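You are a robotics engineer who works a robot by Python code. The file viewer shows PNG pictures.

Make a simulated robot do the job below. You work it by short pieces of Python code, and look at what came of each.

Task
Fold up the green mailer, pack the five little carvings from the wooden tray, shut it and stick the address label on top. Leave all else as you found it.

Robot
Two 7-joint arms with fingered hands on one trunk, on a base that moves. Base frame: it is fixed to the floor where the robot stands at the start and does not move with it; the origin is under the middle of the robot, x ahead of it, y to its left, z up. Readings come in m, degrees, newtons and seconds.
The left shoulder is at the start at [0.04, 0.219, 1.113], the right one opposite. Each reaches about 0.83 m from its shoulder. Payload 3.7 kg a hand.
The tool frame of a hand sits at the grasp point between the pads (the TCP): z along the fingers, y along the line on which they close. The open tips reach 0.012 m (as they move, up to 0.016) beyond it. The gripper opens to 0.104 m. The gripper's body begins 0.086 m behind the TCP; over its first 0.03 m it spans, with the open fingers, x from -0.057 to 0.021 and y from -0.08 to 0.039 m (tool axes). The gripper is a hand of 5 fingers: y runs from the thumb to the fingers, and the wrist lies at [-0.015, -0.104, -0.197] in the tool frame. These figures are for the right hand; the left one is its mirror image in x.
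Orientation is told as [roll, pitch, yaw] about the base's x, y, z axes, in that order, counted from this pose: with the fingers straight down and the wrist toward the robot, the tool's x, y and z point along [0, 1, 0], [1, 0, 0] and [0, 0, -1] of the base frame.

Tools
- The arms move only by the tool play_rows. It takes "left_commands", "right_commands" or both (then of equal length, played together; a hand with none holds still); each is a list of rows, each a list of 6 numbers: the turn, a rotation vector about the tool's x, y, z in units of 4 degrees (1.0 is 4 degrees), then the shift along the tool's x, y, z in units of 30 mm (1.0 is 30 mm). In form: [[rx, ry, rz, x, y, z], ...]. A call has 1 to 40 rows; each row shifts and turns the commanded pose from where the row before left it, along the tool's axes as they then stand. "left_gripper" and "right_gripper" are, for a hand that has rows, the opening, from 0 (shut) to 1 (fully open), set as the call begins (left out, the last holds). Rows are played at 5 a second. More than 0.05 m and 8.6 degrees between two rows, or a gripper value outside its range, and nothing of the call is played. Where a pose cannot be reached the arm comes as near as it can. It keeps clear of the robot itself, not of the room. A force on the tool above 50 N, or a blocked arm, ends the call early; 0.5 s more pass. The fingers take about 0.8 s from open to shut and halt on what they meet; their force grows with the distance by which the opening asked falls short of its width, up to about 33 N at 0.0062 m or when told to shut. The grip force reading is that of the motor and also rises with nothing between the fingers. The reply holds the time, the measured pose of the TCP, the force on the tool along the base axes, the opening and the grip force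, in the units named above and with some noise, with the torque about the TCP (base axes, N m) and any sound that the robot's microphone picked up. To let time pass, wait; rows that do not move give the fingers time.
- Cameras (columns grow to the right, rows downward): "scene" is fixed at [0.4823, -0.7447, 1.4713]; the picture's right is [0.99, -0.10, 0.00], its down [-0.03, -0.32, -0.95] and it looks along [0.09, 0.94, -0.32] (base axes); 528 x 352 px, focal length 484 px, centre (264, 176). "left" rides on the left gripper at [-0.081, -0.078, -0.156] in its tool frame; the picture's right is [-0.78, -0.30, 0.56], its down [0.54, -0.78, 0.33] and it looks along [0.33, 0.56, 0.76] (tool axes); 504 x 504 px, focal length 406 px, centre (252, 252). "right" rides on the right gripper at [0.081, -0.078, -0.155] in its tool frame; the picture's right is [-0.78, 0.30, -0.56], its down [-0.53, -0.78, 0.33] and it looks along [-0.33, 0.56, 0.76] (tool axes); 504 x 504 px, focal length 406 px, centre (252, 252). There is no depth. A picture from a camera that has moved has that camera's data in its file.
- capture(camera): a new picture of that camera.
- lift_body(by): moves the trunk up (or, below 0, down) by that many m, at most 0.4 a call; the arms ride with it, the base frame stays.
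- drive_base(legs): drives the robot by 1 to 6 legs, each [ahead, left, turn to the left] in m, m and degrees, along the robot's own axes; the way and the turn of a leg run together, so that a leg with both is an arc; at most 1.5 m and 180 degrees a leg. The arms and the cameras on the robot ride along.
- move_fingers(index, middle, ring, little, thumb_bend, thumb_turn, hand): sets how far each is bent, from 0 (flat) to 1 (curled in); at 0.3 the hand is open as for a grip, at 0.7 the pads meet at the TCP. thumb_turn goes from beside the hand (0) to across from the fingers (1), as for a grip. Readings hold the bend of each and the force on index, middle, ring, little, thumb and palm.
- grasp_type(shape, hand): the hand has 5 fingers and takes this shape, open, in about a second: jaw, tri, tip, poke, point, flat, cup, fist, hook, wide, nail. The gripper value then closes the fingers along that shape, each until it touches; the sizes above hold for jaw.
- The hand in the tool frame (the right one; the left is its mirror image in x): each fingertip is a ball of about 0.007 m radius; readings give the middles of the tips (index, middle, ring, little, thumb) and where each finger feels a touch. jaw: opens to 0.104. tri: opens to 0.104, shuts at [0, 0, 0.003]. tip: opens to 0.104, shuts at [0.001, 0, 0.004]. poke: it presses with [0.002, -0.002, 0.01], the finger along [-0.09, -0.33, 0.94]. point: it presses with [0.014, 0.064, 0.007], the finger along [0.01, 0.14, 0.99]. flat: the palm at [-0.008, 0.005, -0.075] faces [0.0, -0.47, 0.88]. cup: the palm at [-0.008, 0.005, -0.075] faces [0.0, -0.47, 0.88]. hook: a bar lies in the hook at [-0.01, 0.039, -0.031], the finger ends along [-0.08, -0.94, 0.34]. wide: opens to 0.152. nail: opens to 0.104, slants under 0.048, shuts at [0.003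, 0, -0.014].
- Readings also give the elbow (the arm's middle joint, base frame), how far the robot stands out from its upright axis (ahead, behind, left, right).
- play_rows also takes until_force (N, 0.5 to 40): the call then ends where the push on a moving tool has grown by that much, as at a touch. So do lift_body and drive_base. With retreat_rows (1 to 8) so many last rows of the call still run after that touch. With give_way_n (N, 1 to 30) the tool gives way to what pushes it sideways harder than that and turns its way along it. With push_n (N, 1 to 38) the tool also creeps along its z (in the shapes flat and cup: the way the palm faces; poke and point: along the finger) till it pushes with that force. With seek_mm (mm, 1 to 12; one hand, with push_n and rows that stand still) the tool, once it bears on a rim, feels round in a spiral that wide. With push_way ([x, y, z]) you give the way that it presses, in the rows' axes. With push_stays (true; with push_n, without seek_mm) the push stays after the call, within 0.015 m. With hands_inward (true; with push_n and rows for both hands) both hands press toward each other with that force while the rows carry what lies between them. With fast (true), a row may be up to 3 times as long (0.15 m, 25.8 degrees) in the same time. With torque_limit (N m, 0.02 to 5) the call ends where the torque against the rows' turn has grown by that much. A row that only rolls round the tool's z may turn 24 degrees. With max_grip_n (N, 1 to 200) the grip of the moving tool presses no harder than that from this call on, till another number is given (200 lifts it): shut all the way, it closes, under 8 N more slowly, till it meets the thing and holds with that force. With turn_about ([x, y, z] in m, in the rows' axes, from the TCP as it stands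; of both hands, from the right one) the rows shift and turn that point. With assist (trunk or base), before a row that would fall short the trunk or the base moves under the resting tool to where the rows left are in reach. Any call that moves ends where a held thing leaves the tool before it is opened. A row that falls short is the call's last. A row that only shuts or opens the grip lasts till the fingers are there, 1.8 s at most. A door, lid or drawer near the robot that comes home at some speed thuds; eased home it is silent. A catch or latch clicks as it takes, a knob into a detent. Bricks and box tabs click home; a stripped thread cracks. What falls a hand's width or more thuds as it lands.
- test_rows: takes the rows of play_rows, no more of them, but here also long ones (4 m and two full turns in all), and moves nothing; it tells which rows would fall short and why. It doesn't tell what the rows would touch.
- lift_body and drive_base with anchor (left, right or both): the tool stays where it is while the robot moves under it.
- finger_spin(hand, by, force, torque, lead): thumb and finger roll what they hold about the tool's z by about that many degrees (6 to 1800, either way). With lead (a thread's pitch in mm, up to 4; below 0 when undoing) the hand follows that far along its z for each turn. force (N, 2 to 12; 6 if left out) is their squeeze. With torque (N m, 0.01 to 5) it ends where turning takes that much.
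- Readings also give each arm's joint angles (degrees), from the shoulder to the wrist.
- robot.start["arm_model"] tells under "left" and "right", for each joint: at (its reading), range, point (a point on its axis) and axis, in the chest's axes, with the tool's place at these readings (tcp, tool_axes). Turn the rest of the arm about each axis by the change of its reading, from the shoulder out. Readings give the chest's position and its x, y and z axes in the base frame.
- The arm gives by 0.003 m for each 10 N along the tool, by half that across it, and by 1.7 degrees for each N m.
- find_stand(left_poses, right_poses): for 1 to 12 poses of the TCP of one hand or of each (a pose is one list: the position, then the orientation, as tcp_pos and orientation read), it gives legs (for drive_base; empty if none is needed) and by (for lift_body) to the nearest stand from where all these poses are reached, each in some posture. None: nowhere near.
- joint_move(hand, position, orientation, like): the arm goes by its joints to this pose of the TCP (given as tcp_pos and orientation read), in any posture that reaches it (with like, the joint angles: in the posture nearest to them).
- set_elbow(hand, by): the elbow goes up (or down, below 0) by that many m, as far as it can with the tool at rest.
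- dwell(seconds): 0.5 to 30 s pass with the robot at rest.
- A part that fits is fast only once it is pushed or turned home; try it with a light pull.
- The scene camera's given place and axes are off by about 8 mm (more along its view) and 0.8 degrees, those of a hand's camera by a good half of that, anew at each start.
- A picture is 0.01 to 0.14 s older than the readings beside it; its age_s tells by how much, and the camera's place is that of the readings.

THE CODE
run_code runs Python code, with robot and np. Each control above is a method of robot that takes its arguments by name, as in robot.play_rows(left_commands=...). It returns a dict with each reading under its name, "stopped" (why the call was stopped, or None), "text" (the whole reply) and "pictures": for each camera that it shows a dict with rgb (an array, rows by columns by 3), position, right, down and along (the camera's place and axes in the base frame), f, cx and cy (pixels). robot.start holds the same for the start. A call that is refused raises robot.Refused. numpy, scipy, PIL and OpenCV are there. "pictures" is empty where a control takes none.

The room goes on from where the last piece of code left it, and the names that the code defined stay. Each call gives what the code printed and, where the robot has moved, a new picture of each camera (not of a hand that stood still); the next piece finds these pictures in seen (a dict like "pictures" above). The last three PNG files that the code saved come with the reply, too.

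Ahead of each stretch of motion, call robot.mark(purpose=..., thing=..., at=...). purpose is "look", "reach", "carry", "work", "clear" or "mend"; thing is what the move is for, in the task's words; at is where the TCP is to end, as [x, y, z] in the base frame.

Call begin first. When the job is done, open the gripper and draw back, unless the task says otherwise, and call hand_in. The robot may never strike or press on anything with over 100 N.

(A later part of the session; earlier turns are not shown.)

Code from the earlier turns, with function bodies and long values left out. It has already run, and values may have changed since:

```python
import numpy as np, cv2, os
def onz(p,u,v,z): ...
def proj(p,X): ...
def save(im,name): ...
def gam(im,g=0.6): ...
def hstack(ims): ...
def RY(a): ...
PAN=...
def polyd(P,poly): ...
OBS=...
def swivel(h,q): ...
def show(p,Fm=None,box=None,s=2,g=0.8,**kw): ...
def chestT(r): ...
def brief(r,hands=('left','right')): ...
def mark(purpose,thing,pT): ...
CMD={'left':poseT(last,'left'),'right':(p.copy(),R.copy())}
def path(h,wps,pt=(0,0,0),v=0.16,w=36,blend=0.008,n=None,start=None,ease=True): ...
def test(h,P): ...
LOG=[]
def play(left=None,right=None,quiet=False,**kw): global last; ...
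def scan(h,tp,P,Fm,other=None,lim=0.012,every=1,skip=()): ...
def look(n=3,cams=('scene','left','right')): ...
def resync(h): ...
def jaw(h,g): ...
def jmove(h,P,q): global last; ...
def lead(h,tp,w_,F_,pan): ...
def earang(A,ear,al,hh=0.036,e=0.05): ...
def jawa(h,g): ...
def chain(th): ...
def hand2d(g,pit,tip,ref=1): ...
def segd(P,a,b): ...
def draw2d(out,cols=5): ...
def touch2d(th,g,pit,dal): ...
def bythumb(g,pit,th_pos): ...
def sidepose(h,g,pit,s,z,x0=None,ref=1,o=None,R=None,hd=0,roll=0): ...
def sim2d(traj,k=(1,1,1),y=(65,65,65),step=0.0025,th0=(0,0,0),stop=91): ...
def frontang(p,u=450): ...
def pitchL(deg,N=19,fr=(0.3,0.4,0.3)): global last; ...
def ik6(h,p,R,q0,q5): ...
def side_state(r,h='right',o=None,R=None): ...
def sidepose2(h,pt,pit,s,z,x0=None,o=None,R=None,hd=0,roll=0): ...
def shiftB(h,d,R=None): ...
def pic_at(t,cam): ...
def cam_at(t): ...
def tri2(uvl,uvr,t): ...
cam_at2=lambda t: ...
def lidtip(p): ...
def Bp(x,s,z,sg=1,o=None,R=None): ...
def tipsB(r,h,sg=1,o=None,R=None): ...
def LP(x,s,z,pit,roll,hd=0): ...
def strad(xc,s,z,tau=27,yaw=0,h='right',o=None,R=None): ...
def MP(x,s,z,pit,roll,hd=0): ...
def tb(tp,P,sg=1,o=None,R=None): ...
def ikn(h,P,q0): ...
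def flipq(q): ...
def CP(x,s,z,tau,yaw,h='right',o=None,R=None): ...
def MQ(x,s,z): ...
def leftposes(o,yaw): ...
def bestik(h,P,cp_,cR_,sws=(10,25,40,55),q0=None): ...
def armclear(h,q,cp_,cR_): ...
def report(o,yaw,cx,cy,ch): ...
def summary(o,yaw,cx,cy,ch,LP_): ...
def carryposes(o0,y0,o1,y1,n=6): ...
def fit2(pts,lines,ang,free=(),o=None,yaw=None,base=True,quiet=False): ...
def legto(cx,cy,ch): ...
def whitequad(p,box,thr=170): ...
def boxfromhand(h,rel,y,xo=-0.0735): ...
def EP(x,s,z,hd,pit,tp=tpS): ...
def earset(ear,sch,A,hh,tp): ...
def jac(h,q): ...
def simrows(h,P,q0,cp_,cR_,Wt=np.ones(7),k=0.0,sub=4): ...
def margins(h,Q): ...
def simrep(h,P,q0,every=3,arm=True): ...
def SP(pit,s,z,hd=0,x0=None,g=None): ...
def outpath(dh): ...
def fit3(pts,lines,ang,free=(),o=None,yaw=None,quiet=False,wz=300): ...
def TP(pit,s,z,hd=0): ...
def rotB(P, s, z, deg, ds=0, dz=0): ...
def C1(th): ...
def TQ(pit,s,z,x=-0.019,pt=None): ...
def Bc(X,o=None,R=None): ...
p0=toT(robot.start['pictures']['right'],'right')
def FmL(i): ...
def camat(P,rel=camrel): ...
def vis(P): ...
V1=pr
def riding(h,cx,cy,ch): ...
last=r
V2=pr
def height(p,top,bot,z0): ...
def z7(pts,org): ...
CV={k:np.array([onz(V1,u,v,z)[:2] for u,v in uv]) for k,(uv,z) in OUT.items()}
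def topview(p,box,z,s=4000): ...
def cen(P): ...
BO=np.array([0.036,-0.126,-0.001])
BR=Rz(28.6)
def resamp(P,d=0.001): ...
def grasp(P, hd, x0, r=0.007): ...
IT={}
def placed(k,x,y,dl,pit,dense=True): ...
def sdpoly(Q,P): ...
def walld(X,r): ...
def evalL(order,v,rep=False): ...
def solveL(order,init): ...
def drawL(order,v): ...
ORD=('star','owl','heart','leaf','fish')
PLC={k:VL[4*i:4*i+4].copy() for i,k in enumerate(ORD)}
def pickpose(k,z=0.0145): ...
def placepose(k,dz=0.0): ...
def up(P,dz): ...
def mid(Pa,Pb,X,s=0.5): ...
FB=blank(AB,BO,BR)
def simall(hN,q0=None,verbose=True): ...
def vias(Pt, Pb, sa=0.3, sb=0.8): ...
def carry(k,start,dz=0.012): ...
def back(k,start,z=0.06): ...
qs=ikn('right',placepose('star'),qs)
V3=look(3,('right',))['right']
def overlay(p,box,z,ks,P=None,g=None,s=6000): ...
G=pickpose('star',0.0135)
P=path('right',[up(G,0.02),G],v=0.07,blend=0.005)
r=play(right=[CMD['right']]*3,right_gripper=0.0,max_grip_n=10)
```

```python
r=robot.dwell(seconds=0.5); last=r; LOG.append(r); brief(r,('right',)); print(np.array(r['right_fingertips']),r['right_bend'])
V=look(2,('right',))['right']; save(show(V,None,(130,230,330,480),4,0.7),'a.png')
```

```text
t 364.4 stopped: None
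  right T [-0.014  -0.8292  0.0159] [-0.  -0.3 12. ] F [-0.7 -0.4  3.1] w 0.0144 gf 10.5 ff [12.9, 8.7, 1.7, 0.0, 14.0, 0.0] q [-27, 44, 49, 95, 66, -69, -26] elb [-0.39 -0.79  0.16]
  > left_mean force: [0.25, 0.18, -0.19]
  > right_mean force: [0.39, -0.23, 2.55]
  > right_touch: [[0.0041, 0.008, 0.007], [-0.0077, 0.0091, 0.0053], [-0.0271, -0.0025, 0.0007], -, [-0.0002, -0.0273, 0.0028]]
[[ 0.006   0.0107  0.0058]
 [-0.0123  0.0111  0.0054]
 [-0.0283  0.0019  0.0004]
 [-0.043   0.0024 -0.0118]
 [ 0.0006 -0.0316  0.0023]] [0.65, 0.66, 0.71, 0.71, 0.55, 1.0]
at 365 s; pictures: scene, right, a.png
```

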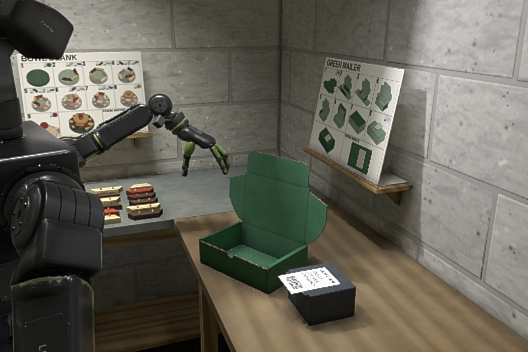

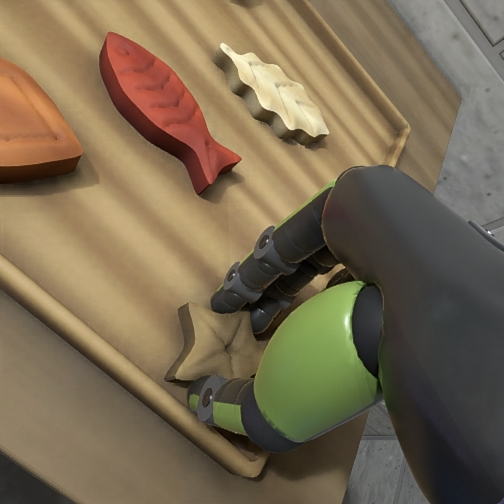

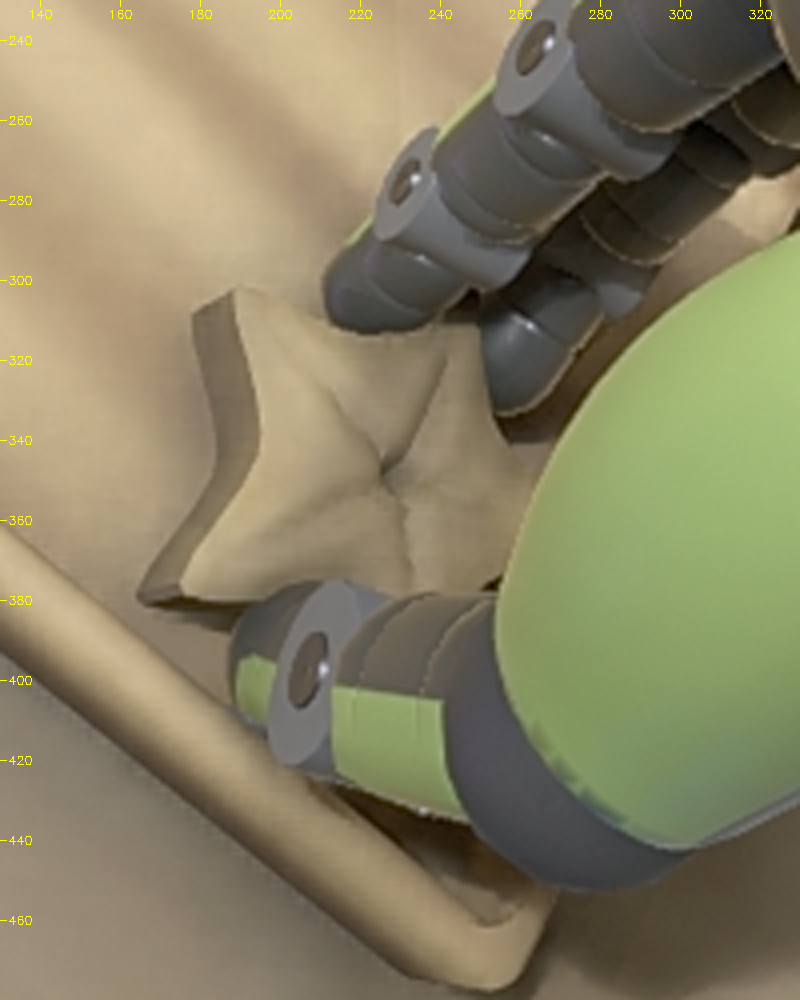

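```python
PLC['star'][0]+=0.004
def carryTop(k,start,sa=0.3,sb=0.8,ztop=0.10):
    G=placepose(k); top=(np.r_[G[0][:2],ztop],G[1])
    return path('right',[up(start,0.04)]+vias(start,G,sa,sb)+[top],v=0.22,w=38,blend=0.025,start=start)
st=up(CMD['right'],0.0)
P=carryTop('star',st,ztop=0.105)
scan('right',jaw('right',0.3),P[2:],FB,lim=0.012); print(test('right',P))
mark('carry','star carving',placepose('star')[0])
r=play(right=P)
V=look(3,('right',))['right']; save(show(V,FB,(0,0,500,500),2,0.7),'a.png')
```

```text
every row is in reach
t 372.1 stopped: None
  right T [-0.0189 -0.0726  0.1044] [ 0.1  4.3 22.9] F [-0.3 -0.  -0.5] w 0.0145 gf 10.5 ff [10.8, 9.8, 2.3, 0.0, 14.3, 0.0] q [68, -5, -71, 77, 33, -91, 65] elb [-0.11 -0.41  0.25]
  > right_touch: [[0.003, 0.0084, 0.0047], [-0.0077, 0.0102, 0.0046], [-0.0268, -0.0027, 0.0003], -, [-0.0015, -0.0264, 0.0026]]
  > right joints allow a turn about the tool's z of: [50.0, -110.0]
  off plan right [-0.1  1.5 -0.6] 0.3
at 372 s; pictures: scene, right, a.png
```

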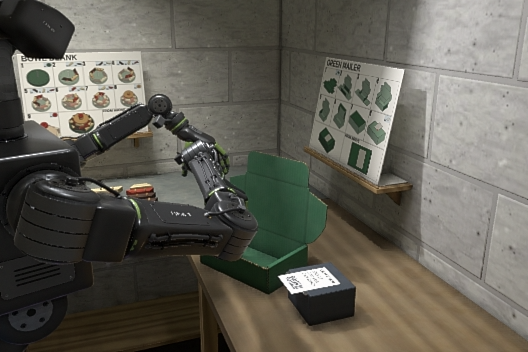

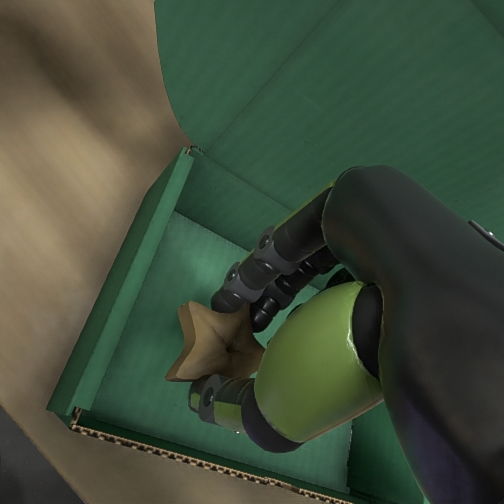

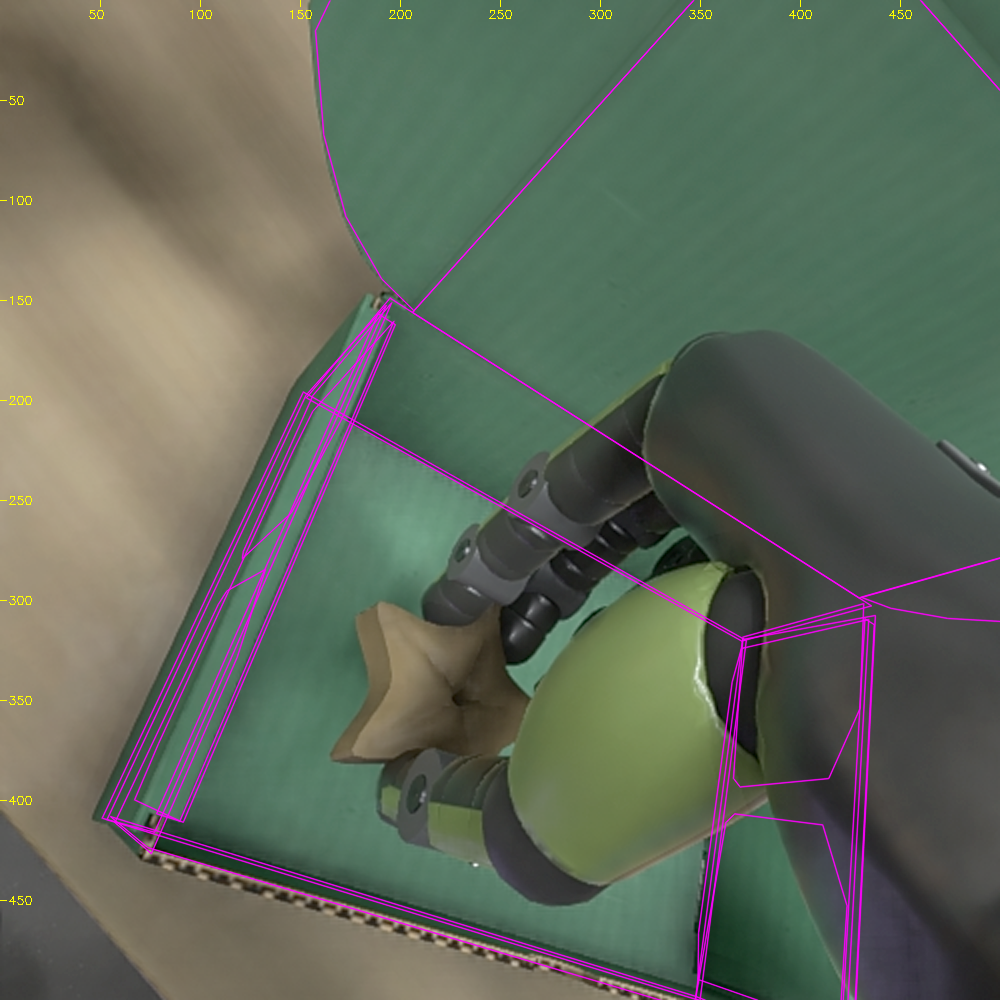

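```python
def setdown(k,zfast=0.023,zend=0.0135,gopen=0.5):
    G=placepose(k); A_=(np.r_[G[0][:2],zfast],G[1]); B_=(np.r_[G[0][:2],zend],G[1])
    if CMD['right'][0][2]>zfast+0.003: r=play(right=path('right',[A_],v=0.15),quiet=True)
    r=play(right=path('right',[B_],n=3,ease=False),until_force=2.0)
    r=play(right=[CMD['right']]*2,right_gripper=gopen); print(np.array(r['right_fingertips']))
    return r
r=setdown('star',gopen=0.5)
V=look(2,('right',))['right']; save(show(V,None,(100,200,400,480),3,0.7),'a.png')
```

```text
t 377.2 stopped: stopped in row 3 (right hand): the force on the tool changed by as much as was asked; the commanded pose now lies on the row's line, as far along as the tool got
  right T [-0.0205 -0.0734  0.0156] [-0.1  4.3 22.8] F [-0.4  0.   1.5] w 0.0145 gf 9.8 ff [11.8, 10.0, 1.8, 0.0, 14.5, 0.0] q [68, -3, -86, 72, 36, -77, 73] elb [-0.1  -0.42  0.24]
  > right_touch: [[0.0032, 0.0083, 0.0053], [-0.0076, 0.0082, 0.0048], [-0.0271, -0.003, 0.0014], -, [0.0001, -0.0275, 0.0034]]
  > right joints allow a turn about the tool's z of: [40.0, -100.0]
  > stopped in row 3 (right hand): the force on the tool changed by as much as was asked; the commanded pose now lies on the row's line, as far along as the tool got
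  off plan right [-1.7  0.8  2.1] 0.3
t 379.2 stopped: None
  right T [-0.0204 -0.0735  0.0153] [-0.   4.4 22.9] F [-0.   0.2  0.7] w 0.0517 gf 0.1 ff [0.4, 0.1, 0.0, 0.0, 0.0, 0.0] q [68, -3, -86, 72, 36, -77, 73] elb [-0.1  -0.42  0.24]
  > left_mean force: [0.14, 0.07, 0.41]
  > right_mean force: [-0.06, 0.07, 0.66]
  > right_touch: [[0.0103, 0.035, 0.0117], -, -, -, -]
  > right joints allow a turn about the tool's z of: [40.0, -100.0]
  off plan right [ 0.1 -0.1 -0.3] 0.2
[[ 0.0054  0.0329  0.0045]
 [-0.011   0.0319  0.0036]
 [-0.0261  0.0342  0.    ]
 [-0.0433  0.0368 -0.0121]
 [-0.0007 -0.0334  0.0033]]
at 379 s; pictures: scene, right, a.png
```

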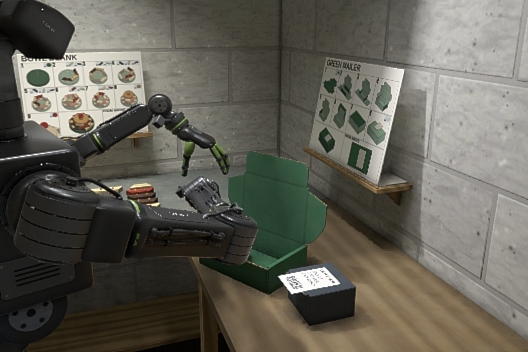

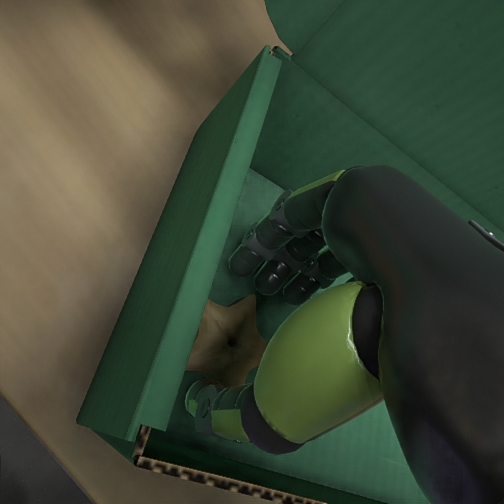

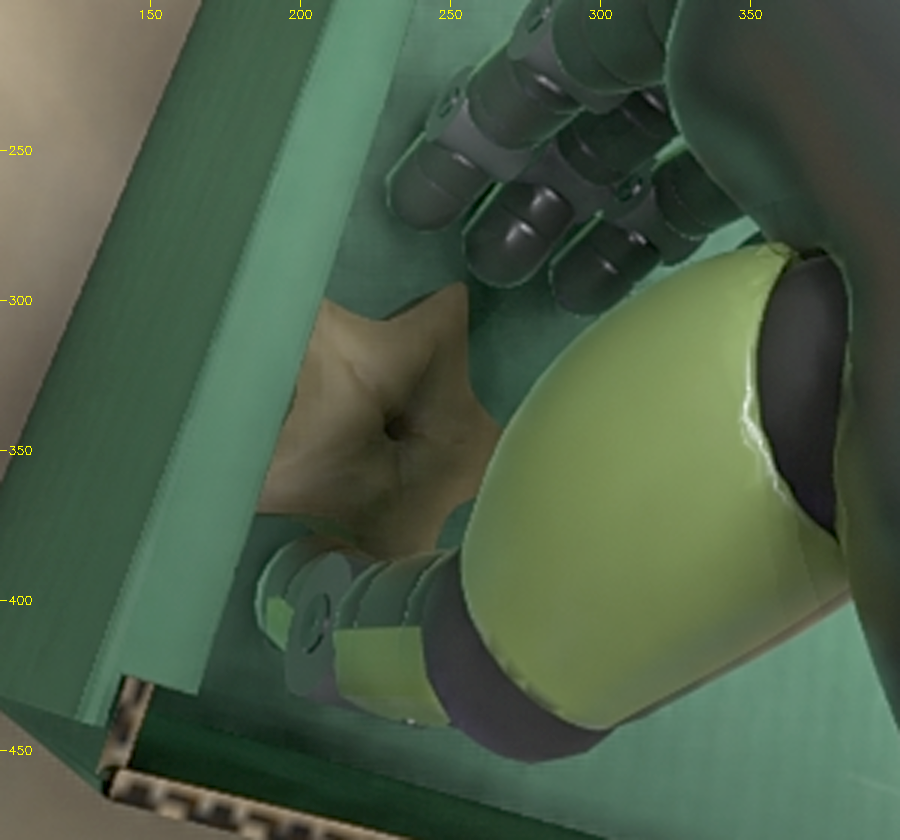

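```python
def backP(k,start,z=0.055,sa=0.2,sb=0.75):
    G=pickpose(k,z); top=(np.r_[start[0][:2],0.105],start[1])
    return path('right',[top]+vias(G,start,sa,sb)[::-1]+[G],v=0.22,w=38,blend=0.025,start=start)
cp,cR=chestT(last)
for sa,sb in ((0.35,1.0),(0.2,0.8)):
    P=backP('owl',CMD['right'],sa=sa,sb=sb); print(len(P)); Q=simrep('right',P,last['right_joint angles'],every=3); print(swivel('right',Q[-1])); print(test('right',P))
scan('right',jaw('right',0.5),P[:12],FB,lim=0.008)
```

```text
25
   0 [68, -3, -86, 72, 36, -77, 73] m 20 err 3 ('label', 145, array([-0.1 , -0.42,  0.24]))
   3 [75, -1, -81, 79, 42, -86, 71] m 22 err 0 ('label', 177, array([-0.09, -0.43,  0.28]))
   6 [75, 21, -77, 98, 47, -86, 67] m 29 err 0 ('label', 183, array([-0.07, -0.54,  0.28]))
   9 [74, 41, -74, 105, 52, -80, 57] m 35 err 0 ('label', 197, array([-0.09, -0.65,  0.29]))
   12 [73, 47, -73, 102, 48, -85, 68] m 30 err 0 ('label', 195, array([-0.1 , -0.68,  0.3 ]))
   15 [73, 48, -72, 93, 45, -91, 80] m 24 err 0 ('disp', 191, array([-0.1 , -0.69,  0.3 ]))
   18 [74, 46, -71, 79, 42, -95, 89] m 20 err 0 ('disp', 189, array([-0.1 , -0.68,  0.3 ]))
   21 [71, 46, -71, 66, 40, -97, 99] m 18 err 0 ('disp', 178, array([-0.1 , -0.68,  0.29]))
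   24 [70, 44, -70, 52, 40, -95, 104] m 20 err 0 ('disp', 185, array([-0.1 , -0.67,  0.28]))
   24 [70, 44, -70, 52, 40, -95, 104] m 20 err 0 ('disp', 185, array([-0.1 , -0.67,  0.28]))
78.70480580814747
every row is in reach
23
   0 [68, -3, -86, 72, 36, -77, 73] m 20 err 3 ('label', 145, array([-0.1 , -0.42,  0.24]))
   3 [75, -1, -81, 79, 42, -86, 72] m 22 err 0 ('label', 177, array([-0.09, -0.42,  0.28]))
   6 [75, 18, -78, 96, 44, -92, 77] m 23 err 0 ('label', 182, array([-0.07, -0.53,  0.28]))
   9 [74, 36, -74, 105, 46, -93, 77] m 22 err 0 ('label', 195, array([-0.08, -0.63,  0.29]))
   12 [73, 42, -73, 99, 44, -98, 86] m 17 err 0 ('label', 190, array([-0.09, -0.66,  0.29]))
   15 [73, 42, -72, 87, 42, -102, 95] m 13 err 0 ('label', 187, array([-0.09, -0.66,  0.29]))
   18 [74, 41, -71, 70, 40, -103, 101] m 12 err 0 ('disp', 180, array([-0.09, -0.66,  0.29]))
   21 [70, 44, -70, 55, 39, -96, 104] m 19 err 0 ('disp', 181, array([-0.1 , -0.67,  0.28]))
   22 [70, 44, -70, 52, 39, -95, 104] m 20 err 0 ('disp', 185, array([-0.1 , -0.67,  0.28]))
78.3549388606658
every row is in reach
   row 0 table:middle 4 base:middle 2
at 382 s; pictures: scene
```

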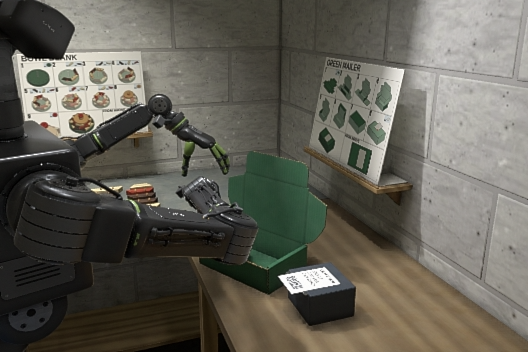

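```python
P=backP('owl',CMD['right'],sa=0.3,sb=0.92)
mark('reach','owl carving',pickpose('owl')[0])
r=play(right=P,right_gripper=0.5)
V4=look(3,('right',))['right']
save(overlay(V4,(0.15,0.275,-0.73,-0.615),0.0165,['owl'],pickpose('owl'),0.5),'a.png'); save(show(V4,None,(100,200,400,480),3,0.7),'b.png')
print(np.array(r['right_fingertips']))
```

```text
t 387.3 stopped: None
  right T [ 0.2108 -0.6795  0.0547] [ -0.3  -0.1 -82. ] F [ 0.4 -0.7 -0.5] w 0.052 gf 0.0 ff [0.0, 0.1, 0.0, 0.0, 0.1, 0.0] q [71, 44, -72, 51, 41, -94, 105] elb [-0.1  -0.67  0.29]
  > right joints allow a turn about the tool's z of: [20.0, -140.0]
  off plan right [ 0.5 -1.5 -0.3] 0.3
[[ 0.0054  0.0329  0.0045]
 [-0.0109  0.0327  0.0042]
 [-0.0261  0.0342  0.    ]
 [-0.0433  0.0343 -0.0116]
 [-0.0007 -0.0334  0.0033]]
at 388 s; pictures: scene, right, a.png, b.png
```

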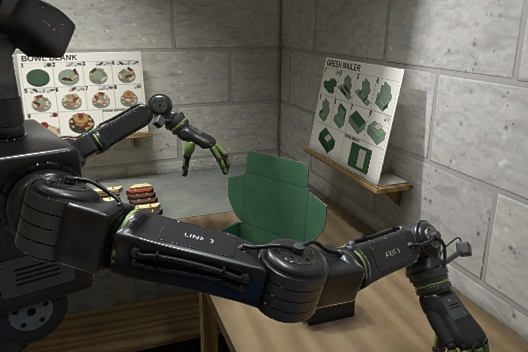

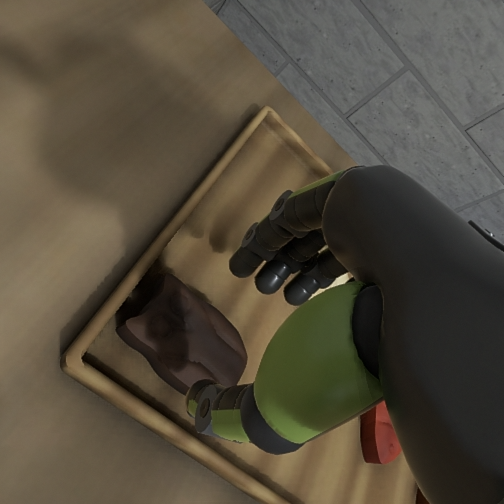

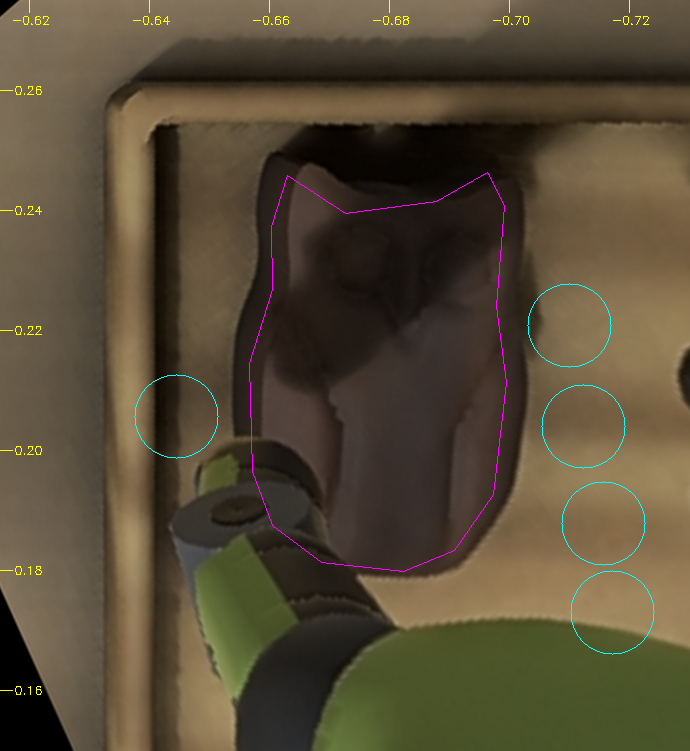

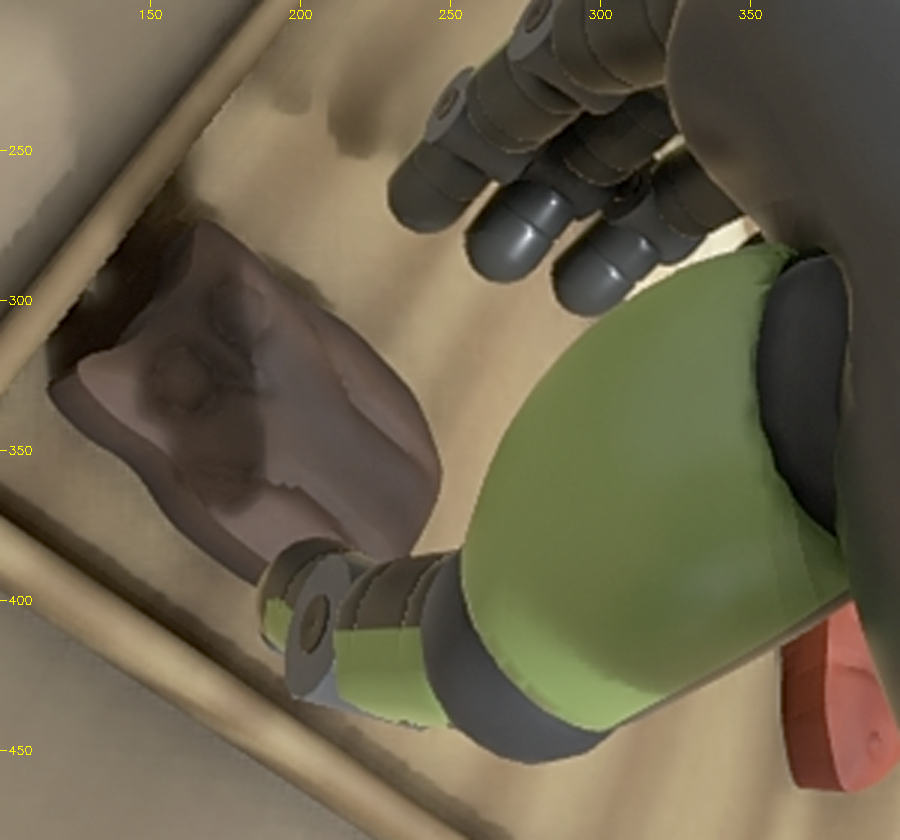

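```python
def pick(k,c,z=0.0145,N=10,uf=3.5):
    IT[k]['c']=np.array(c); G=pickpose(k,z)
    mark('reach',k+' carving',G[0])
    P=path('right',[up(G,0.018),G],v=0.07,blend=0.005)
    r=play(right=P,until_force=uf)
    if r['stopped'] and CMD['right'][0][2]>z+0.004: print('stopped high'); return r
    r=play(right=[CMD['right']]*6,right_gripper=0.0,max_grip_n=N)
    print(np.array(r['right_fingertips'])); return r
r=pick('owl',(0.2100,-0.6840),0.015)
V=look(2,('right',))['right']; save(show(V,None,(100,200,400,480),3,0.6),'a.png')
```

```text
t 389.7 stopped: None
  right T [ 0.2097 -0.6846  0.0154] [ -0.4  -0.2 -82.1] F [-0.7  0.9 -0.3] w 0.052 gf 0.0 ff [0.0, 0.1, 0.0, 0.0, 0.1, 0.0] q [69, 42, -76, 46, 43, -89, 106] elb [-0.1  -0.67  0.27]
  > right joints allow a turn about the tool's z of: [10.0, -130.0]
  off plan right [-0.3 -0.6  0.4] 0.5
t 391.3 stopped: None
  right T [ 0.2097 -0.6848  0.0155] [ -0.3  -0.2 -82.2] F [-0.  -0.6  0.4] w 0.0366 gf 10.4 ff [5.1, 3.3, 0.0, 0.1, 8.3, 0.0] q [69, 42, -76, 46, 43, -89, 106] elb [-0.1  -0.67  0.27]
  > left_mean force: [-0.06, -0.06, 0.09]
  > right_mean force: [0.15, 0.17, 0.28]
  > right_touch: [[0.0053, 0.022, 0.0036], [-0.0101, 0.0202, 0.0041], -, -, [-0.0005, -0.0222, 0.0027]]
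  > right joints allow a turn about the tool's z of: [10.0, -130.0]
  off plan right [-0.3 -0.8  0.5] 0.4
[[ 0.0063  0.026   0.0046]
 [-0.0118  0.0245  0.0036]
 [-0.0282  0.0204  0.0006]
 [-0.0434  0.0235 -0.0119]
 [ 0.0001 -0.0273  0.0028]]
at 392 s; pictures: scene, right, a.png
```

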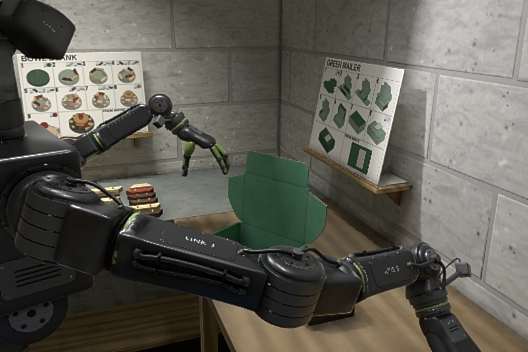

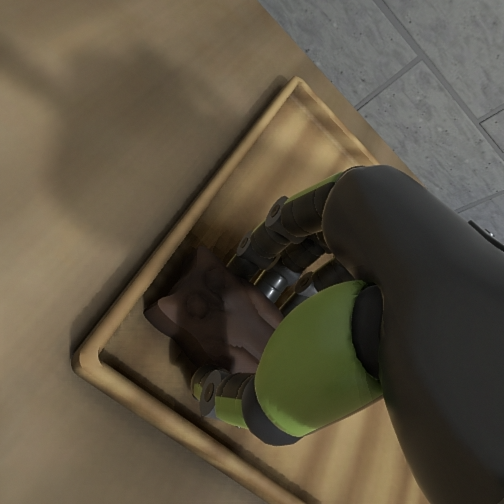

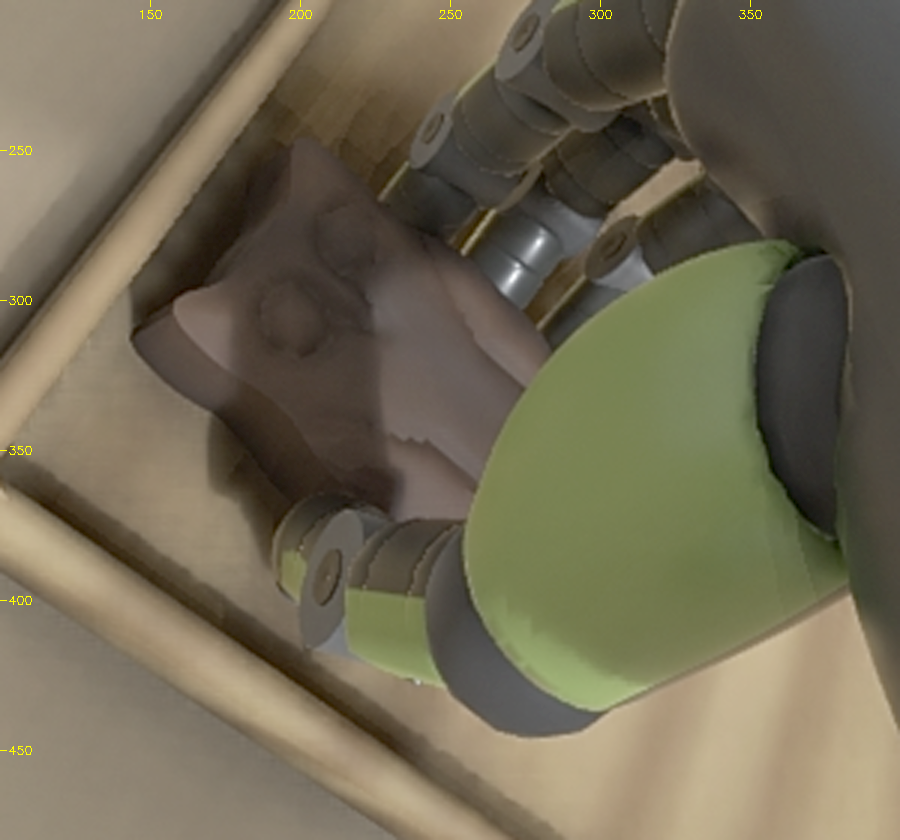

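```python
def carryIn(k,start,sa=0.3,sb=0.8,zfast=0.024):
    G=placepose(k); top=(np.r_[G[0][:2],0.112],G[1])
    return path('right',[up(start,0.04)]+vias(start,G,sa,sb)+[top,(np.r_[G[0][:2],zfast],G[1])],v=0.21,w=38,blend=0.02,start=start)
def itemclear(k,P):
    pts=np.c_[IT[k]['Pd'],np.full(len(IT[k]['Pd']),0.0145)]; out=[]
    for i,(p,R) in enumerate(P):
        X=p+pts@R.T; best=9
        for n,(Rp,t) in FB.items():
            if n=='base': continue
            Lc=(X-t)@Rp; best=min(best,np.hypot(polyd(Lc[:,:2],PAN[n][3]),Lc[:,2]).min())
        for n in ('disp','label'):
            lo,hi=OBS[n]; best=min(best,np.linalg.norm(np.maximum(np.maximum(np.array(lo)-X,X-np.array(hi)),0),axis=1).min())
        out.append(round(best*1000))
    return out
P=carryIn('owl',CMD['right'],0.3,0.92)
cp,cR=chestT(last); Q=simrep('right',P,last['right_joint angles'],every=5,arm=False); print(itemclear('owl',P)); scan('right',jaw('right',0.42),P[2:],FB,lim=0.01); print(test('right',P))
mark('carry','owl carving',placepose('owl')[0])
r=play(right=P,quiet=True); print(r['stopped'])
if not r['stopped']:
    r=setdown('owl',zfast=0.024,gopen=0.48)
V=look(2,('right',))['right']; save(show(V,None,(50,150,400,500),3,0.6),'a.png')
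```

```text
0 [69, 42, -76, 46, 43, -89, 106] m 26 err 4 
   5 [75, 46, -76, 72, 44, -96, 97] m 19 err 0 
   10 [77, 48, -77, 93, 47, -90, 81] m 25 err 0 
   15 [77, 44, -77, 104, 54, -80, 61] m 35 err 0 
   20 [78, 18, -81, 92, 51, -80, 61] m 35 err 0 
   24 [71, 10, -87, 82, 43, -71, 62] m 33 err 0 
[252, 251, 244, 214, 184, 153, 123, 96, 70, 50, 36, 32, 31, 31, 32, 34, 34, 33, 33, 34, 42, 37, 29, 27, 26]
every row is in reach
None
t 400.9 stopped: stopped in row 3 (right hand): the force on the tool changed by as much as was asked; the commanded pose now lies on the row's line, as far along as the tool got
  right T [ 0.0135 -0.1391  0.0161] [ 0.1  5.4 31.4] F [ 0.  -0.3  0.2] w 0.0357 gf 9.8 ff [5.2, 3.8, 0.0, 0.0, 8.5, 0.0] q [69, 10, -86, 81, 42, -70, 62] elb [-0.09 -0.49  0.25]
  > right_touch: [[0.0051, 0.0211, 0.0036], [-0.0103, 0.0201, 0.0044], -, -, [-0.0006, -0.0213, 0.0032]]
  > right joints allow a turn about the tool's z of: [80.0, -90.0]
  > stopped in row 3 (right hand): the force on the tool changed by as much as was asked; the commanded pose now lies on the row's line, as far along as the tool got
  off plan right [ 1.4 -0.2  2.6] 0.2
t 403.0 stopped: None
  right T [ 0.0125 -0.1397  0.0149] [ 0.2  5.3 31.4] F [ 0.7 -0.2  2.7] w 0.0503 gf 0.0 ff [1.6, 0.4, 0.0, 0.1, 0.0, 0.0] q [69, 10, -86, 82, 42, -70, 62] elb [-0.09 -0.49  0.25]
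  > left_mean force: [0.12, -0.2, 0.1]
  > right_mean force: [-0.06, -0.01, 0.77]
  > right_touch: [[0.0092, 0.0357, 0.012], [-0.0071, 0.0307, 0.0113], -, -, -]
  > right joints allow a turn about the tool's z of: [80.0, -90.0]
  off plan right [-1.  -0.6 -1.2] 0.1
[[ 0.0047  0.0345  0.0039]
 [-0.0112  0.0319  0.0043]
 [-0.0286  0.0326  0.0003]
 [-0.0436  0.0334 -0.0116]
 [ 0.0008 -0.0336  0.003 ]]
at 403 s; pictures: scene, right, a.png
```

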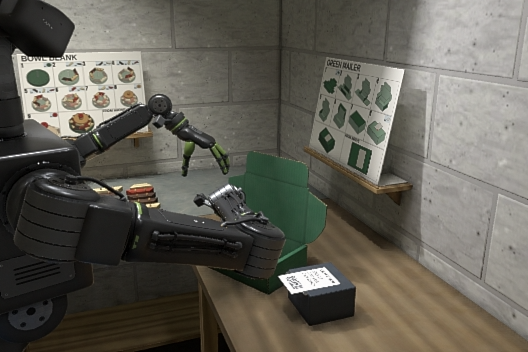

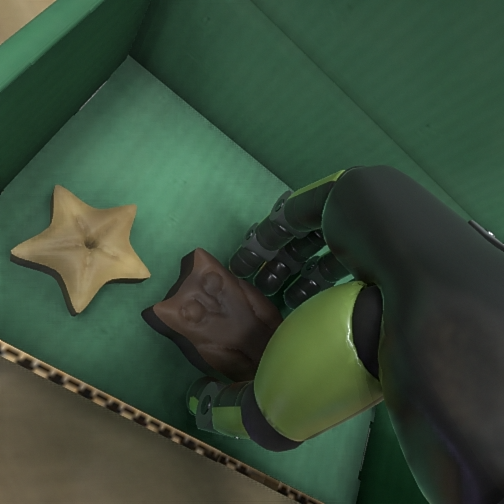

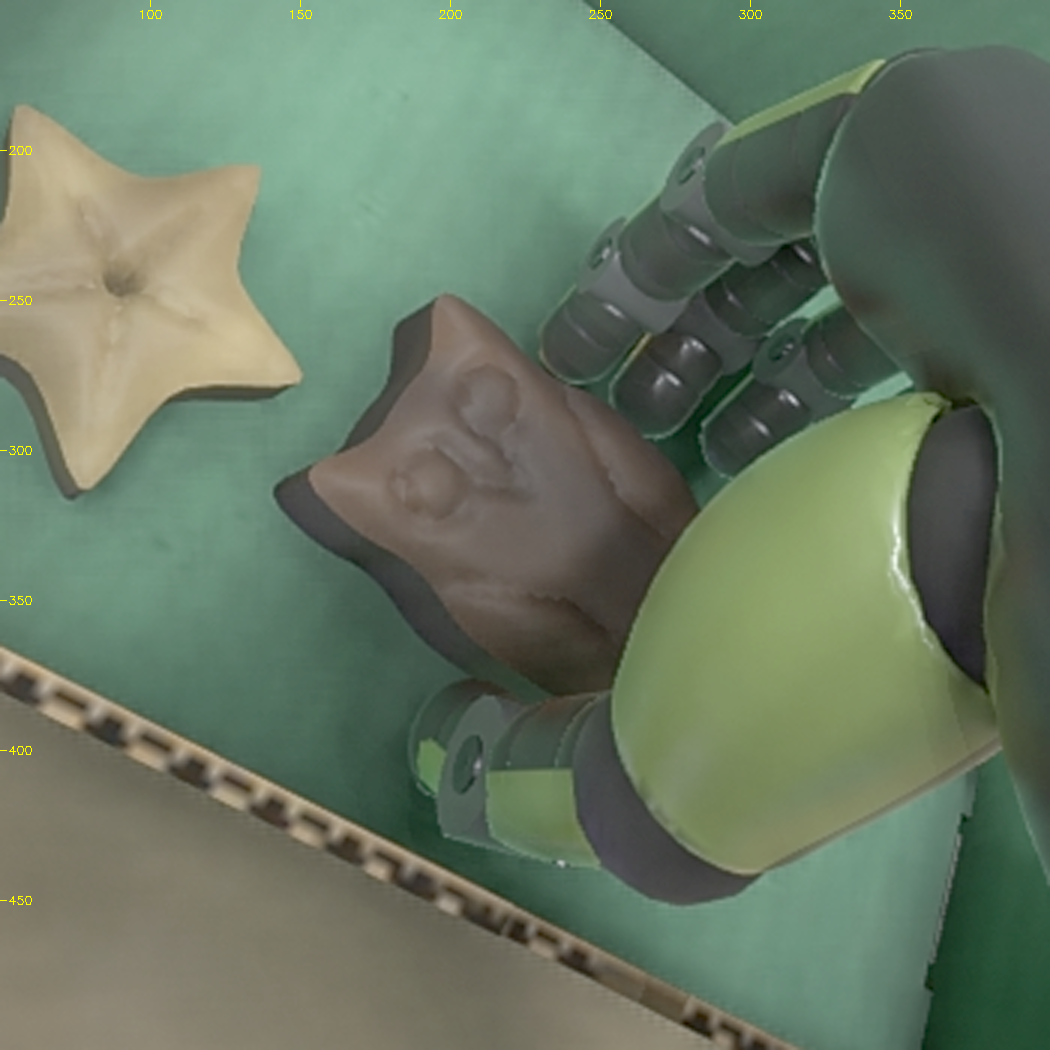

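```python
Vown=V
cp,cR=chestT(last)
P=backP('heart',CMD['right'],sa=0.3,sb=0.8); Q=simrep('right',P,last['right_joint angles'],every=4); print(swivel('right',Q[-1]),test('right',P))
P2=carryIn('heart',pickpose('heart')); Q2=simrep('right',P2,ikn('right',pickpose('heart'),Q[-1]),every=5)
scan('right',jaw('right',0.55),P[1:12],FB,lim=0.008)
```

```text
0 [69, 10, -86, 82, 42, -70, 62] m 34 err 2 ('label', 122, array([-0.08, -0.49,  0.25]))
   4 [77, 20, -80, 93, 51, -78, 57] m 37 err 0 ('label', 183, array([-0.06, -0.54,  0.29]))
   8 [75, 48, -76, 104, 63, -68, 36] m 40 err 0 ('label', 199, array([-0.1 , -0.69,  0.31]))
   12 [69, 75, -73, 104, 87, -54, -4] m 40 err 0 ('disp', 256, array([-0.2 , -0.8 ,  0.33]))
   16 [59, 97, -80, 102, 120, -43, -54] m 42 err 0 ('table', 211, array([-0.3 , -0.85,  0.37]))
   18 [59, 100, -85, 100, 130, -42, -68] m 34 err 0 ('table', 196, array([-0.31, -0.85,  0.38]))
111.59412090705412 every row is in reach
   0 [57, 97, -89, 96, 134, -37, -74] m 30 err 0 ('table', 156, array([-0.3 , -0.85,  0.37]))
   5 [64, 86, -73, 101, 107, -50, -36] m 43 err 0 ('table', 242, array([-0.24, -0.83,  0.34]))
   10 [74, 58, -75, 103, 79, -58, 4] m 41 err 0 ('disp', 207, array([-0.13, -0.73,  0.31]))
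   15 [76, 26, -80, 91, 62, -63, 28] m 49 err 0 ('label', 173, array([-0.07, -0.57,  0.29]))
   18 [69, 23, -84, 85, 55, -55, 29] m 46 err 0 ('label', 98, array([-0.08, -0.56,  0.25]))
   row 0 F:thumb 7
at 405 s; pictures: scene
```

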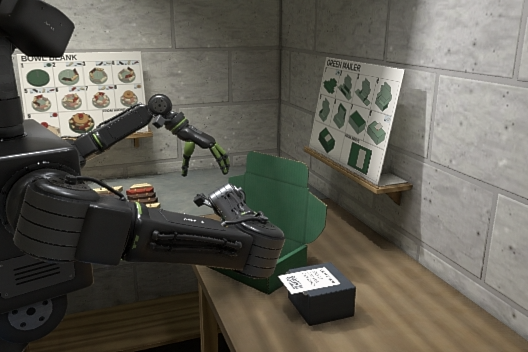

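```python
print([np.round(onz(V2,u,v,-0.852),3) for u,v in ((271,440),(271,498))],[np.round(onz(V1,u,v,-0.852),3) for u,v in ((286,470),(287,500))],[np.round(onz(p0,u,v,-0.852),3) for u,v in ((361,415),(361,480))])
```

```text
[array([ 0.306, -1.685, -0.852]), array([ 0.133, -1.686, -0.852])] [array([ 0.034, -1.689, -0.852]), array([-0.054, -1.69 , -0.852])] [array([-0.037, -1.692, -0.852]), array([-0.269, -1.685, -0.852])]
at 405 s; pictures: none, as the robot has not moved
```

```python
P=backP('heart',CMD['right'],sa=0.3,sb=0.8)
mark('reach','heart carving',pickpose('heart')[0])
r=play(right=P[:5],quiet=True)
r=play(right=P[4:],right_gripper=0.58)
V5=look(3,('right',))['right']
save(overlay(V5,(-0.075,0.06,-0.76,-0.63),0.017,['heart'],pickpose('heart'),0.58),'a.png')
print(np.array(r['right_fingertips']))
```

```text
t 411.4 stopped: None
  right T [-0.0157 -0.7002  0.0559] [ 0.2  0.  60. ] F [0.2 0.4 0.5] w 0.0597 gf 0.1 ff [0.0, 0.0, 0.0, 0.0, 0.1, 0.0] q [56, 101, -82, 100, 130, -43, -68] elb [-0.32 -0.85  0.38]
  > right joints allow a turn about the tool's z of: [20.0, -140.0]
  off plan right [ 0.3 -0.5  0.9] 0.2
[[ 0.0063  0.0365  0.0041]
 [-0.0113  0.0379  0.0046]
 [-0.0281  0.0383  0.0003]
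 [-0.0429  0.0401 -0.0118]
 [-0.0005 -0.0381  0.0028]]
at 412 s; pictures: scene, right, a.png
```

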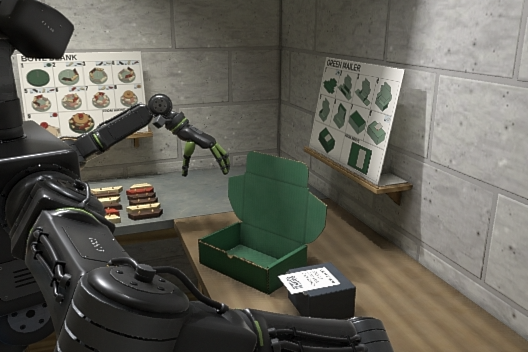

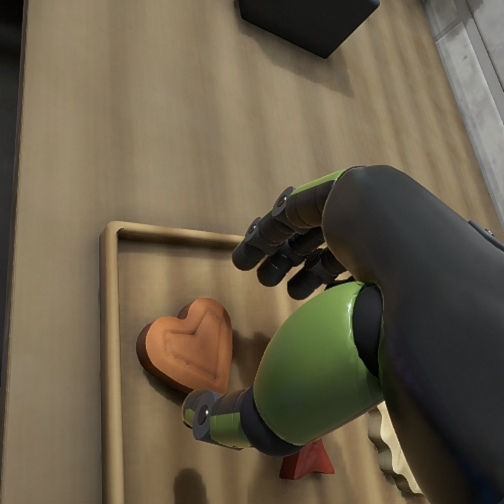

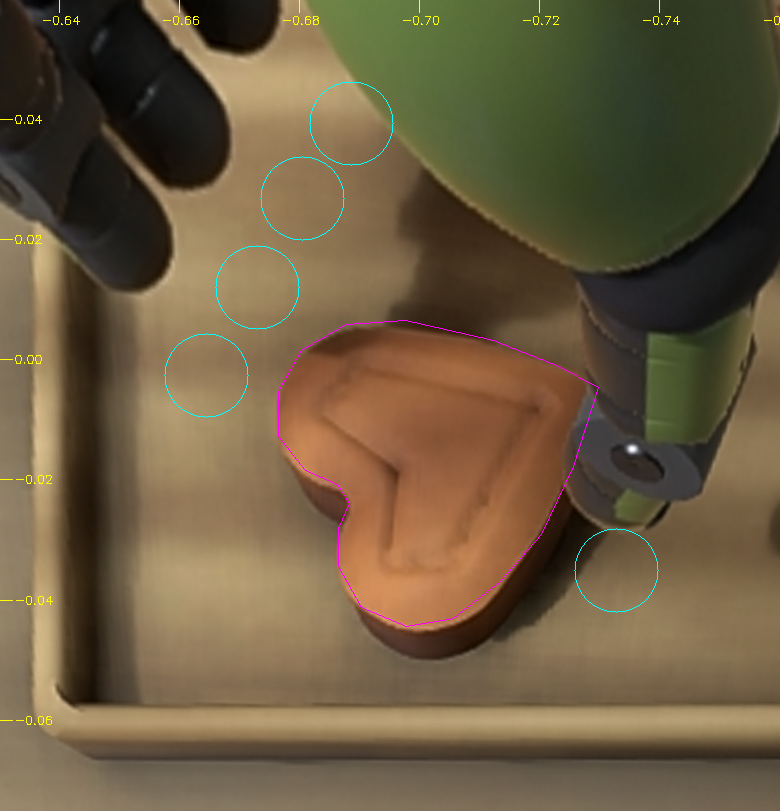

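```python
r=pick('heart',(-0.0162,-0.6998),0.015)
V=look(2,('right',))['right']; save(show(V,None,(100,200,400,480),3,0.7),'a.png')
```

```text
t 413.8 stopped: None
  right T [-0.0158 -0.7004  0.016 ] [ 0.2  0.  60.1] F [-0.8  0.1  0.4] w 0.0597 gf 0.2 ff [0.1, 0.0, 0.0, 0.0, 0.0, 0.0] q [54, 97, -86, 96, 134, -38, -74] elb [-0.3  -0.85  0.37]
  > right joints allow a turn about the tool's z of: [20.0, -140.0]
  off plan right [ 0.4 -0.6  1. ] 0.2
t 415.8 stopped: None
  right T [-0.0159 -0.7003  0.0161] [ 0.2  0.  60.1] F [-0.7 -0.8  0.9] w 0.0428 gf 10.1 ff [5.0, 3.2, 0.0, 0.1, 8.5, 0.0] q [54, 97, -86, 96, 134, -38, -74] elb [-0.3  -0.85  0.37]
  > left_mean force: [0.0, -0.1, 0.0]
  > right_mean force: [0.16, 0.03, 0.22]
  > right_touch: [[0.0052, 0.0247, 0.0034], [-0.0091, 0.0253, 0.0037], -, -, [-0.001, -0.0242, 0.0027]]
  > right joints allow a turn about the tool's z of: [20.0, -140.0]
  off plan right [ 0.3 -0.5  1.1] 0.2
[[ 0.0068  0.0291  0.0041]
 [-0.0115  0.0291  0.0038]
 [-0.0282  0.0229 -0.0005]
 [-0.0433  0.025  -0.0127]
 [ 0.0005 -0.0282  0.004 ]]
at 416 s; pictures: scene, right, a.png
```

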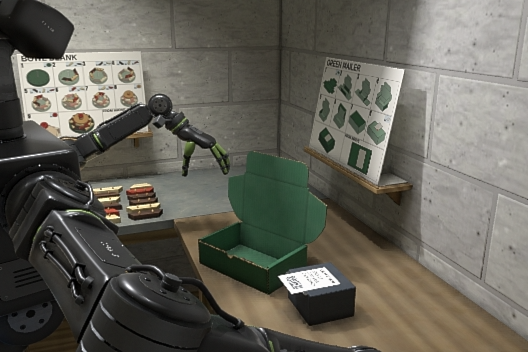

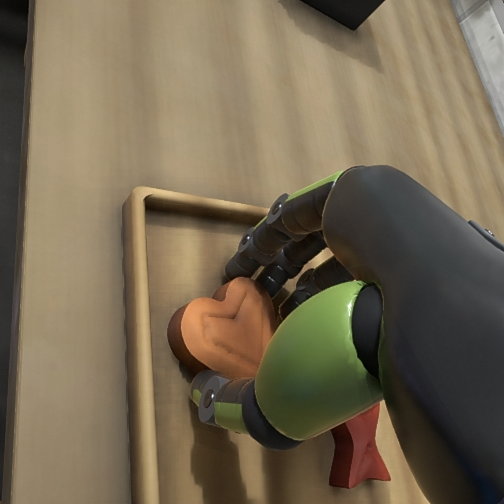

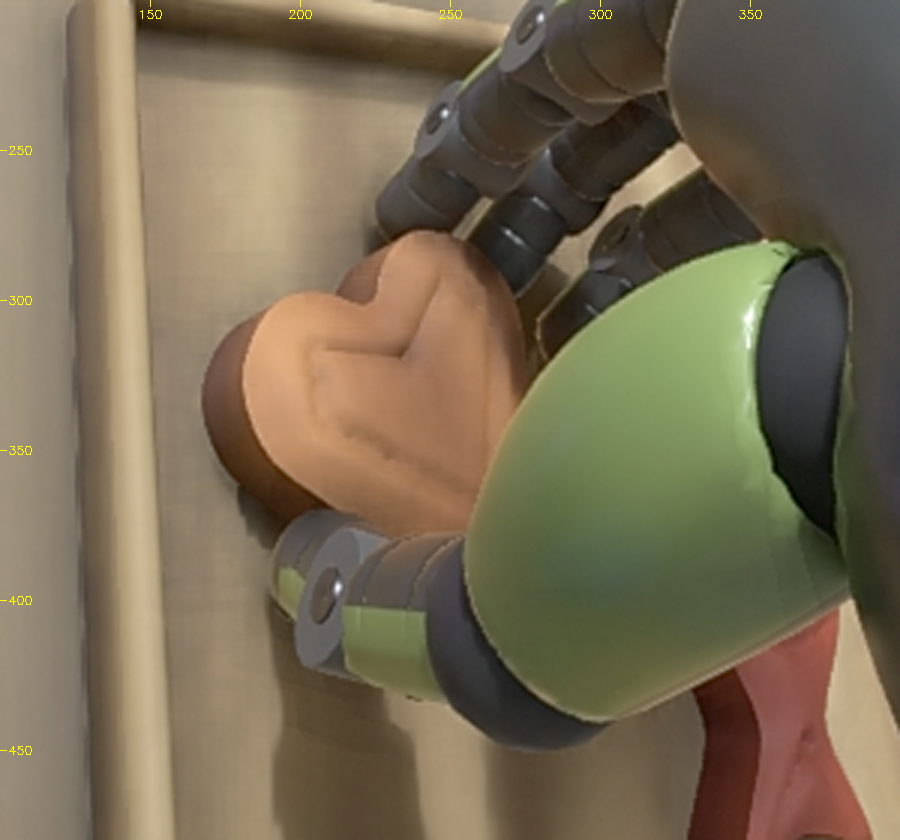

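```python
P=carryIn('heart',CMD['right'],0.3,0.8)
print(itemclear('heart',P)); scan('right',jaw('right',0.53),P[2:],FB,lim=0.01); print(test('right',P))
mark('carry','heart carving',placepose('heart')[0])
r=play(right=P,quiet=True); print(r['stopped'])
if not r['stopped']:
    r=setdown('heart',zfast=0.024,zend=0.0145,gopen=0.53)
Vh=look(2,('right',))['right']
def boxview(p,z=0.014,s=4000):
    xs=np.arange(0.09,-0.09,-1/s); ys=np.arange(0.125,-0.125,-1/s); X,Y=np.meshgrid(xs,ys,indexing='ij')
    Wp=BO+[0,0,0.001]+np.stack([X,Y,np.full_like(X,z)],-1)@BR.T
    uv=proj(p,Wp).astype(np.float32); im=cv2.remap(np.ascontiguousarray(gam(p['rgb'].astype(np.uint8),0.7)),uv[...,0]-0.5,uv[...,1]-0.5,cv2.INTER_CUBIC)
    f=lambda P:np.stack([(0.125-np.asarray(P)[...,1])*s,(0.09-np.asarray(P)[...,0])*s],-1).astype(np.int32)
    cv2.polylines(im,[f([(-.075,-.1095),(.075,-.1095),(.075,.1095),(-.075,.1095)])],True,(255,255,0),1)
    for k in ORD:
        p_,R_,Pp=placed(k,*PLC[k],False); cv2.polylines(im,[f(Pp)],True,(255,0,255),1)
        if k in ('leaf','fish'):
            for t in jaw('right',(IT[k]['w']+0.006)/0.104): cv2.circle(im,tuple(f((p_+R_@t)[:2]).tolist()),int(0.007*s),(0,255,255),1)
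    return im
save(hstack([boxview(Vown),boxview(Vh)]),'a.png')
```

```text
[273, 273, 263, 230, 195, 162, 129, 92, 56, 33, 33, 35, 34, 32, 32, 23, 15, 15, 15]
every row is in reach
None
t 423.7 stopped: None
  right T [ 0.0433 -0.1978  0.0157] [-0.2  3.1 54.8] F [ 0.1 -0.3 -0.2] w 0.0423 gf 9.7 ff [5.3, 4.1, 0.1, 0.0, 8.7, 0.1] q [68, 24, -84, 85, 54, -55, 28] elb [-0.08 -0.56  0.25]
  > right_touch: [[0.0041, 0.0236, 0.003], [-0.0073, 0.0255, 0.0041], -, -, [-0.0007, -0.0237, 0.0031]]
  > right joints allow a turn about the tool's z of: [130.0, -80.0]
  off plan right [-0.2 -2.5  1.2] 0.2
t 424.8 stopped: None
  right T [ 0.0431 -0.1947  0.0144] [ 0.   3.1 54.9] F [-0.2 -1.1  1.1] w 0.0547 gf 0.0 ff [1.0, 0.0, 0.0, 0.0, 0.0, 0.0] q [68, 24, -84, 85, 54, -54, 28] elb [-0.08 -0.56  0.25]
  > left_mean force: [0.25, 0.0, -0.04]
  > right_mean force: [0.09, 0.0, 0.97]
  > right_touch: [[0.0106, 0.0378, 0.0117], -, -, -, -]
  > right joints allow a turn about the tool's z of: [130.0, -80.0]
  off plan right [-0.5  0.6 -0.1] 0.2
[[ 0.0068  0.0362  0.004 ]
 [-0.0106  0.0349  0.0041]
 [-0.0286  0.0343  0.0001]
 [-0.0428  0.0368 -0.012 ]
 [ 0.0005 -0.0359  0.003 ]]
at 425 s; pictures: scene, right, a.png
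```

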